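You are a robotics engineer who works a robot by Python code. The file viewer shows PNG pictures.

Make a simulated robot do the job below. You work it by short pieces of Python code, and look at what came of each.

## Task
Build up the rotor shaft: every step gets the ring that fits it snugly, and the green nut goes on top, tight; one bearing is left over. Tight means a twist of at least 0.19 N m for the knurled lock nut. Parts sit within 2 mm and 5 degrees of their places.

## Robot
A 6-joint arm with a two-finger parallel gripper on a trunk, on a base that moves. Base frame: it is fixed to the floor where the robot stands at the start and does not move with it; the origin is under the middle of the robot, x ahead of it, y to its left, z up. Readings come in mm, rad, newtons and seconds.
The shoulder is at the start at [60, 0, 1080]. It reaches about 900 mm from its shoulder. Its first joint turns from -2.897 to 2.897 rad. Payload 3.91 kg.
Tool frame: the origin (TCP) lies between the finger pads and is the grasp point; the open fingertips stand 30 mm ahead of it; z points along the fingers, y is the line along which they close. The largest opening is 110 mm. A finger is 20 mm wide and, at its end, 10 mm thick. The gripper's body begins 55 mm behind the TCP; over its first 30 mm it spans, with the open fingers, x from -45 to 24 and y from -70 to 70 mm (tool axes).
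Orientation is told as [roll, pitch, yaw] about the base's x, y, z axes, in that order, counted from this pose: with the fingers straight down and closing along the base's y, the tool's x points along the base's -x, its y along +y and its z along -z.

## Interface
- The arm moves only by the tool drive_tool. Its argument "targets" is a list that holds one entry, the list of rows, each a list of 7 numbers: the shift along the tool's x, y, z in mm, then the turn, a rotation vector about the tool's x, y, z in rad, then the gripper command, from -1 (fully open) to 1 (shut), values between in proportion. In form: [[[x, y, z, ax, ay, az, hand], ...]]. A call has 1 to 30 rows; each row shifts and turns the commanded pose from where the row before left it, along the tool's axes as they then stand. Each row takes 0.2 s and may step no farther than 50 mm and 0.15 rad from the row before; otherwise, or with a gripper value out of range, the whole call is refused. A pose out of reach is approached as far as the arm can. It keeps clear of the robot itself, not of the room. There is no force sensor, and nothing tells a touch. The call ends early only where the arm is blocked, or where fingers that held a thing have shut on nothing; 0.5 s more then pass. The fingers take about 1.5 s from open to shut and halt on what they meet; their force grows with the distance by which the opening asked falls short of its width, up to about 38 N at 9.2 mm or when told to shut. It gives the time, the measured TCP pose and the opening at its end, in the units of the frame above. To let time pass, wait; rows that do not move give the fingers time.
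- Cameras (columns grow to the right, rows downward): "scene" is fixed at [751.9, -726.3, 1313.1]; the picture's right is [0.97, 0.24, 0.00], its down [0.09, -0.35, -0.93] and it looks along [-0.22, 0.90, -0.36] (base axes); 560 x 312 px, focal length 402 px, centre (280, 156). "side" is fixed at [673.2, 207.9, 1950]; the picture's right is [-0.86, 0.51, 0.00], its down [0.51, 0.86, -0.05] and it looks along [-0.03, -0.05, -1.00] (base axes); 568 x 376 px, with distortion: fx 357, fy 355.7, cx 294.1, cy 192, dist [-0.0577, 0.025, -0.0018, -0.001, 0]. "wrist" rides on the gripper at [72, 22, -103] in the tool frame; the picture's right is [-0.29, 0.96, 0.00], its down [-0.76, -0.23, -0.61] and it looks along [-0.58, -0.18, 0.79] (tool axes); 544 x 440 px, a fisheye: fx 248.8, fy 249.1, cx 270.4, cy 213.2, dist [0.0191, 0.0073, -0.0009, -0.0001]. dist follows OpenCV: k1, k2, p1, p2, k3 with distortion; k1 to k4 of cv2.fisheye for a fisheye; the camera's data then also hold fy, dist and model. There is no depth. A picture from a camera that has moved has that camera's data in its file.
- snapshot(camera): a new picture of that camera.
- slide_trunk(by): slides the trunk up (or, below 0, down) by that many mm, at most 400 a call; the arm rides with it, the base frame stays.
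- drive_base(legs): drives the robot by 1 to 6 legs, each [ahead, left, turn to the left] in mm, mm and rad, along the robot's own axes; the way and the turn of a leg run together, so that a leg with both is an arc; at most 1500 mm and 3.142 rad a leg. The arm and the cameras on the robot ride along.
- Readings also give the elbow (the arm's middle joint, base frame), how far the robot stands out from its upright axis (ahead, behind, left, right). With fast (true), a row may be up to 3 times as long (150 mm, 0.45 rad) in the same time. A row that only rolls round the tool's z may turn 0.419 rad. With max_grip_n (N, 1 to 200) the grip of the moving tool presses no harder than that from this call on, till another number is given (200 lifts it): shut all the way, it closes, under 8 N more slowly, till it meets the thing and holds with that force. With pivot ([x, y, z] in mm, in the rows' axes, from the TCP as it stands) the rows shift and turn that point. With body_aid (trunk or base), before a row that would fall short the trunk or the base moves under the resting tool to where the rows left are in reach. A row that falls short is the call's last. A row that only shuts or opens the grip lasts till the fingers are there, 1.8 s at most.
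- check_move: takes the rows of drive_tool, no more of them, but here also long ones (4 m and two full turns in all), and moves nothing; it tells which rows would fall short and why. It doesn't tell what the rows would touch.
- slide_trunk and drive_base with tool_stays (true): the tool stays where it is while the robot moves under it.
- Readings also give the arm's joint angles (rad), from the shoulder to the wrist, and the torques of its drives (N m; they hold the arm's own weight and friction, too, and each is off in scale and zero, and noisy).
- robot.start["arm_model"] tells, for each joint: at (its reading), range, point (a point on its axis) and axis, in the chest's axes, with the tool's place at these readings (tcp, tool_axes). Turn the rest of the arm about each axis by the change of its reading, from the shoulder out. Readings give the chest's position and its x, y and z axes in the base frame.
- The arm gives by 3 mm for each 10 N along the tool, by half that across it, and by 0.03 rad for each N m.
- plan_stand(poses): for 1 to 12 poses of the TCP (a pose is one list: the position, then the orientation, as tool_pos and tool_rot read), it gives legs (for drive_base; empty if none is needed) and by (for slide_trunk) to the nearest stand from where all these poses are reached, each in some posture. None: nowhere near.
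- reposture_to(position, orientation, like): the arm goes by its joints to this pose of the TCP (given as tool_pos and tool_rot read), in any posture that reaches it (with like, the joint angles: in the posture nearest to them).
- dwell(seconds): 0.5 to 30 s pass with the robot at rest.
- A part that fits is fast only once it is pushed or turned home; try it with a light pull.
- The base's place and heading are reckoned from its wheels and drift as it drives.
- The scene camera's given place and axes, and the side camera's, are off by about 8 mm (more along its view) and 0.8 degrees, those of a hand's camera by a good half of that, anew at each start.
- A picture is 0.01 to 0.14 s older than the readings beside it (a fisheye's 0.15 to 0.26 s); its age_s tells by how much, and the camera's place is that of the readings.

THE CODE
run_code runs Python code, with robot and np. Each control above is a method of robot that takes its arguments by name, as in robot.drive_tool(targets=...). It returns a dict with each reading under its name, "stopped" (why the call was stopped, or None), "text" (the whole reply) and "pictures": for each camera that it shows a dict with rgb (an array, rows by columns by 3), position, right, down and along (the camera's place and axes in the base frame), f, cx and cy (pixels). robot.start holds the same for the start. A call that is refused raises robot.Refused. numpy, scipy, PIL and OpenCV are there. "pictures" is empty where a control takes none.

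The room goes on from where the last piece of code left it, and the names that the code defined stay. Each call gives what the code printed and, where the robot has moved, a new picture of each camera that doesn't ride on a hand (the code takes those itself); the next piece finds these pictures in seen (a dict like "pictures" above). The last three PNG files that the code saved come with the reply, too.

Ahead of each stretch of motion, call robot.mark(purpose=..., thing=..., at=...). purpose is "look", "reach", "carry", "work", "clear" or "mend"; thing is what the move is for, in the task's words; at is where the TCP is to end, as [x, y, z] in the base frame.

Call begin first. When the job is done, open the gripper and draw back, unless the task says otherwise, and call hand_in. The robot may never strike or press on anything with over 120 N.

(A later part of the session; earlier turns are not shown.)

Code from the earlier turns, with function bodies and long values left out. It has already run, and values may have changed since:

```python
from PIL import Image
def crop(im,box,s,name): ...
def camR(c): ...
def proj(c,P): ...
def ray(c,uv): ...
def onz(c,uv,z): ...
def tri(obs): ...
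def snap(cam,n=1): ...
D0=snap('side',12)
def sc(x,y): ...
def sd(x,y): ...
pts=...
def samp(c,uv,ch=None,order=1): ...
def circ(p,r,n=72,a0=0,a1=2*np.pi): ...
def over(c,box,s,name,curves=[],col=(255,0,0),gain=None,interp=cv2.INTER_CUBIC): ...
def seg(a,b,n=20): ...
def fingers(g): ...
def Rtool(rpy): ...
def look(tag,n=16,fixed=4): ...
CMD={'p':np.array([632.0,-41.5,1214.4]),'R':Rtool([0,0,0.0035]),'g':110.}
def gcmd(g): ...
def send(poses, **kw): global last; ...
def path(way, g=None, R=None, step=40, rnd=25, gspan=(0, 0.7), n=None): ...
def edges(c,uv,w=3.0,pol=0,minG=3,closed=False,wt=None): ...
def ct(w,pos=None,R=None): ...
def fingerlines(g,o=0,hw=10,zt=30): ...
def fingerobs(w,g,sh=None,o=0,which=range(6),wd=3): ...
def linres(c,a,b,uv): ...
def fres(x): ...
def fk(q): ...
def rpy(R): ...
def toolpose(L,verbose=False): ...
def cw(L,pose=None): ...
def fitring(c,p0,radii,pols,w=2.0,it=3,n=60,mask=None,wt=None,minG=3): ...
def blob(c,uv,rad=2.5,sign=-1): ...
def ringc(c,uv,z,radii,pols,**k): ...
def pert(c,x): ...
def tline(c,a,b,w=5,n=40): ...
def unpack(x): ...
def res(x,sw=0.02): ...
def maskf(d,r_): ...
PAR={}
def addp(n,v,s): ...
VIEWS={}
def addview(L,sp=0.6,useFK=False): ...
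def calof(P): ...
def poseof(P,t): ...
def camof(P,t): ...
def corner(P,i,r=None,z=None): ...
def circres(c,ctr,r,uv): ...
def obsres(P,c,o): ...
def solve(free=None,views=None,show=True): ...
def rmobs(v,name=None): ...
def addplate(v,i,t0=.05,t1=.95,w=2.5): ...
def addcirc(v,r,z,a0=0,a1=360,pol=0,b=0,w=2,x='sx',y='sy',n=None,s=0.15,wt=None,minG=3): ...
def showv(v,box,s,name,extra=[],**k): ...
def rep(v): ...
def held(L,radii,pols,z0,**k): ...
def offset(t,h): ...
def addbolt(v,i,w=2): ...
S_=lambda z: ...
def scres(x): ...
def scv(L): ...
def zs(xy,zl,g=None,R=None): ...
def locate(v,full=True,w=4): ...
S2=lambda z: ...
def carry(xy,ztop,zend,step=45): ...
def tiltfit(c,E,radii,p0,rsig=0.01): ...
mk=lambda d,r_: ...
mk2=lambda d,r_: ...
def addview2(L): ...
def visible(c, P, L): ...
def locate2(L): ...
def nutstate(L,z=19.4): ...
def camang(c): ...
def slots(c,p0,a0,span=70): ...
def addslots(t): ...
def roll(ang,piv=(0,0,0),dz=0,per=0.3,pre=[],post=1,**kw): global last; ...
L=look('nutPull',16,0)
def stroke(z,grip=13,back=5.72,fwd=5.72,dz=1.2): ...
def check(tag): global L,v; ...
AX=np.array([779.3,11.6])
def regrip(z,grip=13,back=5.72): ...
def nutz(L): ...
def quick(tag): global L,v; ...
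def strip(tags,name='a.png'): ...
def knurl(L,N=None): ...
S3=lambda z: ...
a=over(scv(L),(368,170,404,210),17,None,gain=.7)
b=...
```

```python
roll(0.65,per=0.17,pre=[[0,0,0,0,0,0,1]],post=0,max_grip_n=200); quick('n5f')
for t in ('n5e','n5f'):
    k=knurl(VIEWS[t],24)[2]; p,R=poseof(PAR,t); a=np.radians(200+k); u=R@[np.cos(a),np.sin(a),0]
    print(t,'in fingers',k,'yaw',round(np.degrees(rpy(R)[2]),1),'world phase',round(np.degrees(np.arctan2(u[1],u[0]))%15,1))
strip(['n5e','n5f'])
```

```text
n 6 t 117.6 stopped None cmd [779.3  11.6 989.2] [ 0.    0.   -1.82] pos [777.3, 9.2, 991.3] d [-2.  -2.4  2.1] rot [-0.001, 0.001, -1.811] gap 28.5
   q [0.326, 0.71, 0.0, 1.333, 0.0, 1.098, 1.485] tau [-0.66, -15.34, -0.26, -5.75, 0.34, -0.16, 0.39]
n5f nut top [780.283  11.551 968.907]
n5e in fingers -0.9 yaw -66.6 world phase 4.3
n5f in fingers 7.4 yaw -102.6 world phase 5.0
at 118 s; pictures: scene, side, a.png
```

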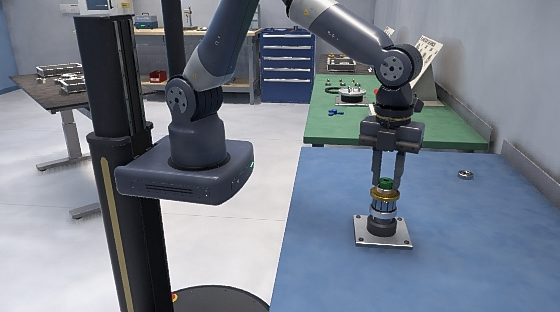

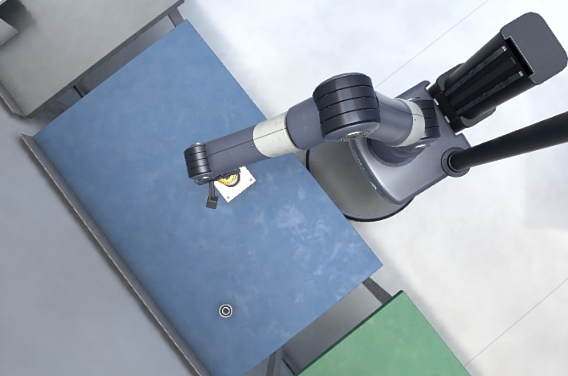

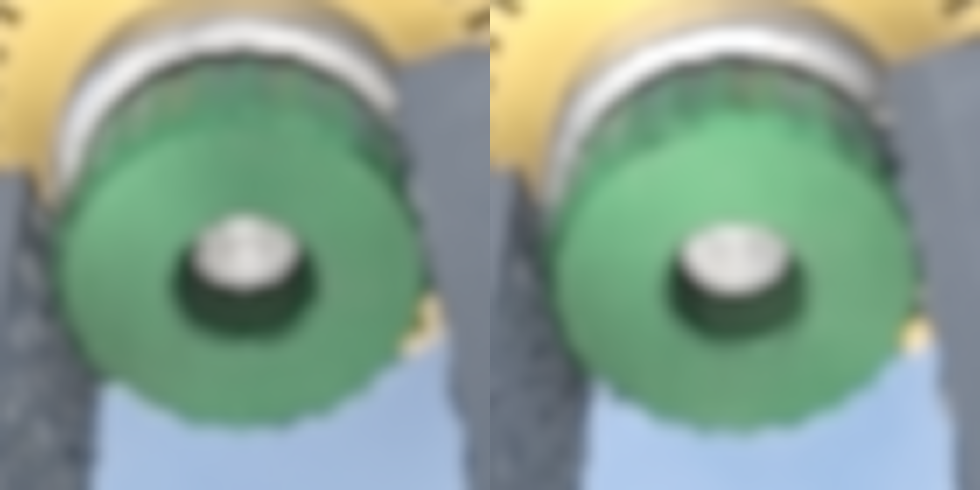

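```python
robot.mark(purpose='clear',thing='green knurled lock nut on the finished rotor shaft',at=[*AX,1110])
send([(CMD['p'],CMD['R'],55.)]+path([(*AX,1110)],g=110,step=35)+[(np.array([*AX,1110]),CMD['R'],110.)])
L=look('final',20,8)
a=over(scv(L),(360,172,410,248),12,None,gain=.8)
b=over(scv(L),(360,172,410,248),12,None,[circ(S3(z),r_,16,np.pi,2*np.pi) for r_,z in [(27.5,897.2),(27.5,910.2),(29,937.5),(29,943.5),(16,946.5),(16,955.6),(14.5,969)]],gain=.8)
Image.fromarray(np.hstack([a,b])).save('c.png')
over(L['w'],(200,30,340,170),7,'a.png')
print('spare bearing',ringc(D0,pts['midB'][1],860,[8.5,20],[1,-1],w=1),ringc(L['d'],pts['midB'][1],860,[8.5,20],[1,-1],w=1))
```

```text
n 7 t 119.8 stopped None cmd [ 779.3   11.6 1110. ] pos [776.3, 8.8, 1109.2] d [-3.  -2.8 -0.8] rot [-0.005, -0.002, -1.819] gap 110.1
   q [0.328, 0.579, 0.0, 1.161, 0.0, 1.405, 1.492] tau [-1.5, -14.31, 0.03, -7.13, 0.07, -0.23, -0.05] chest [243.2, 168.0, 1080.0]
spare bearing [225.339 310.379] [225.341 310.375]
at 120 s; pictures: scene, side, c.png, a.png
```

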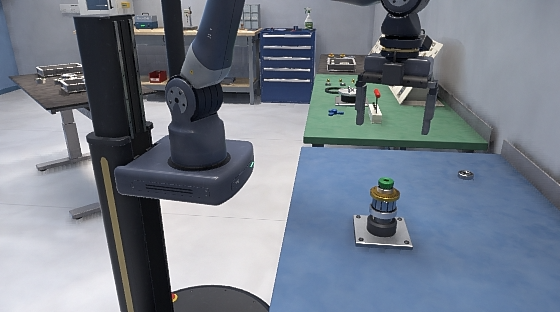

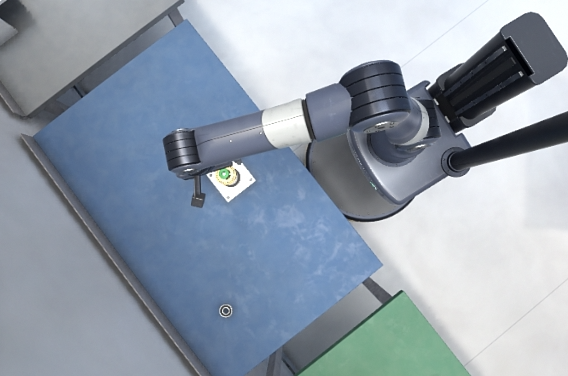

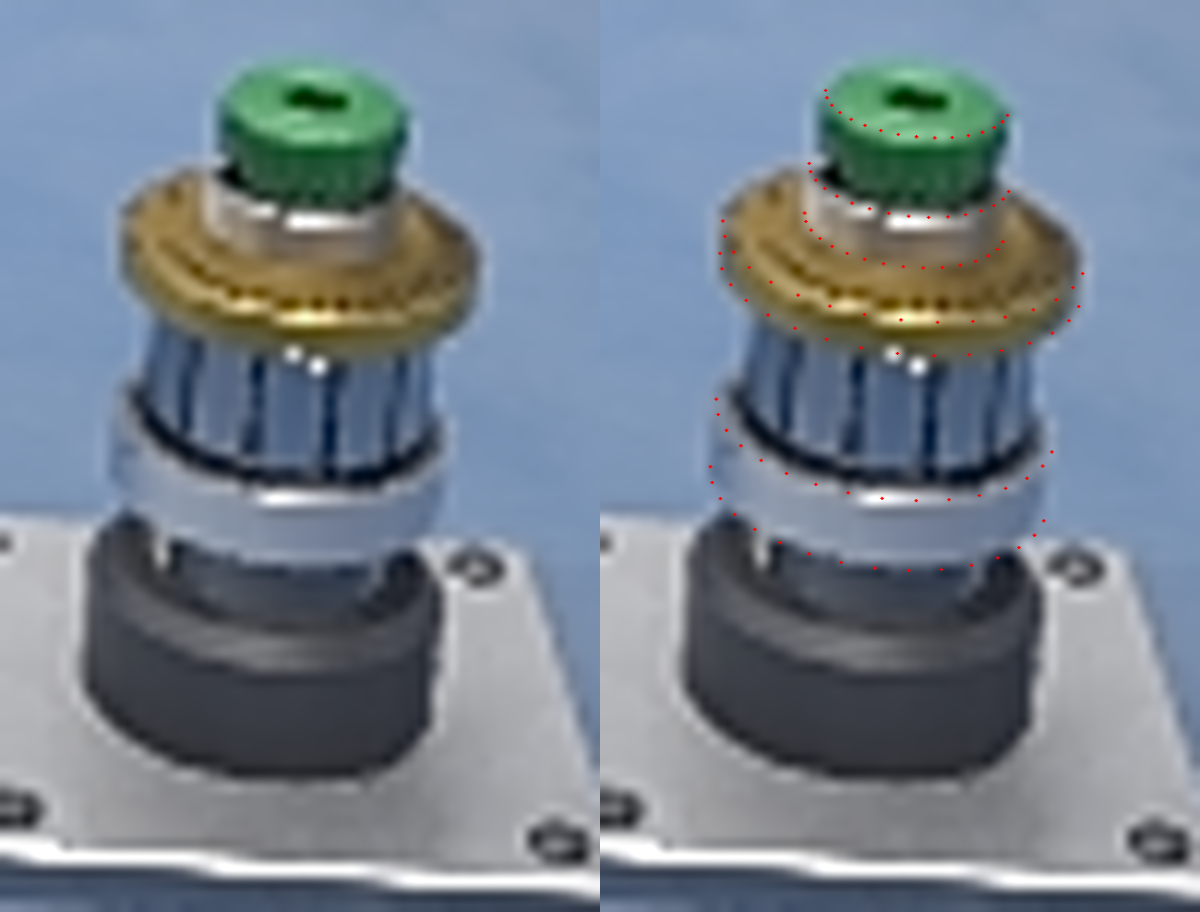

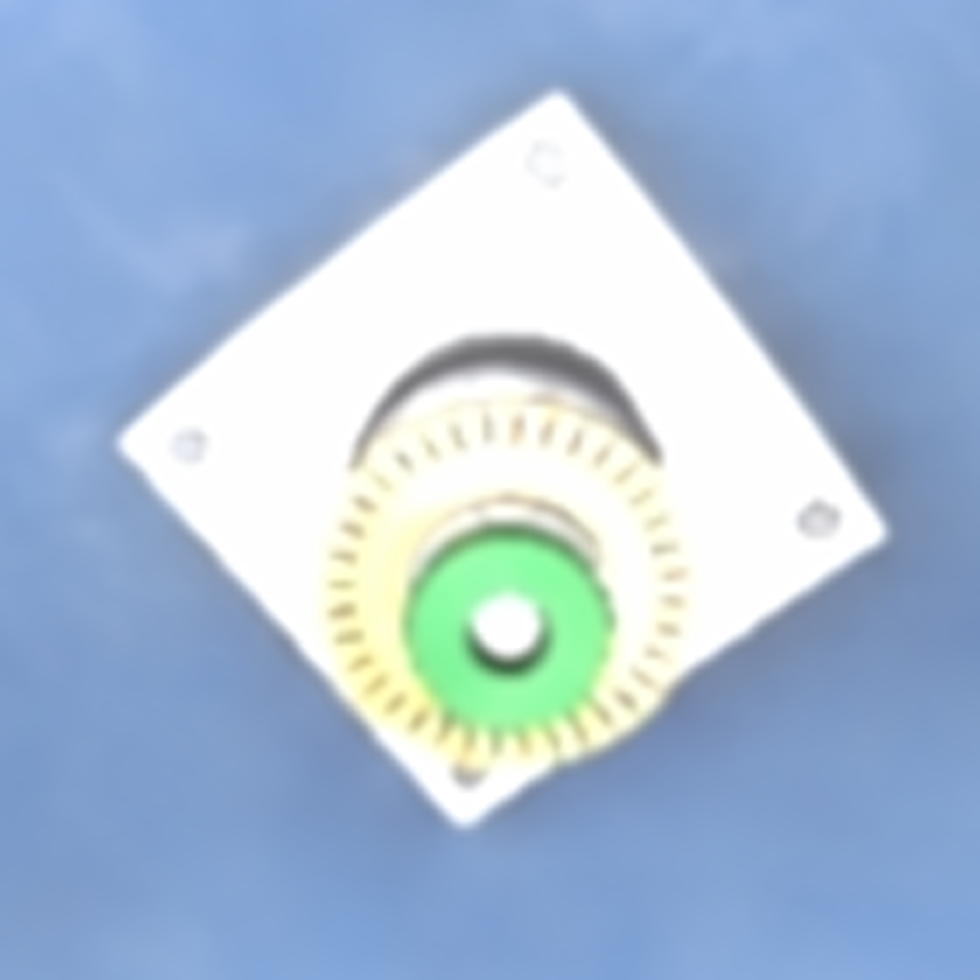

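Request:
hand_in()

```text
Handed in.
```

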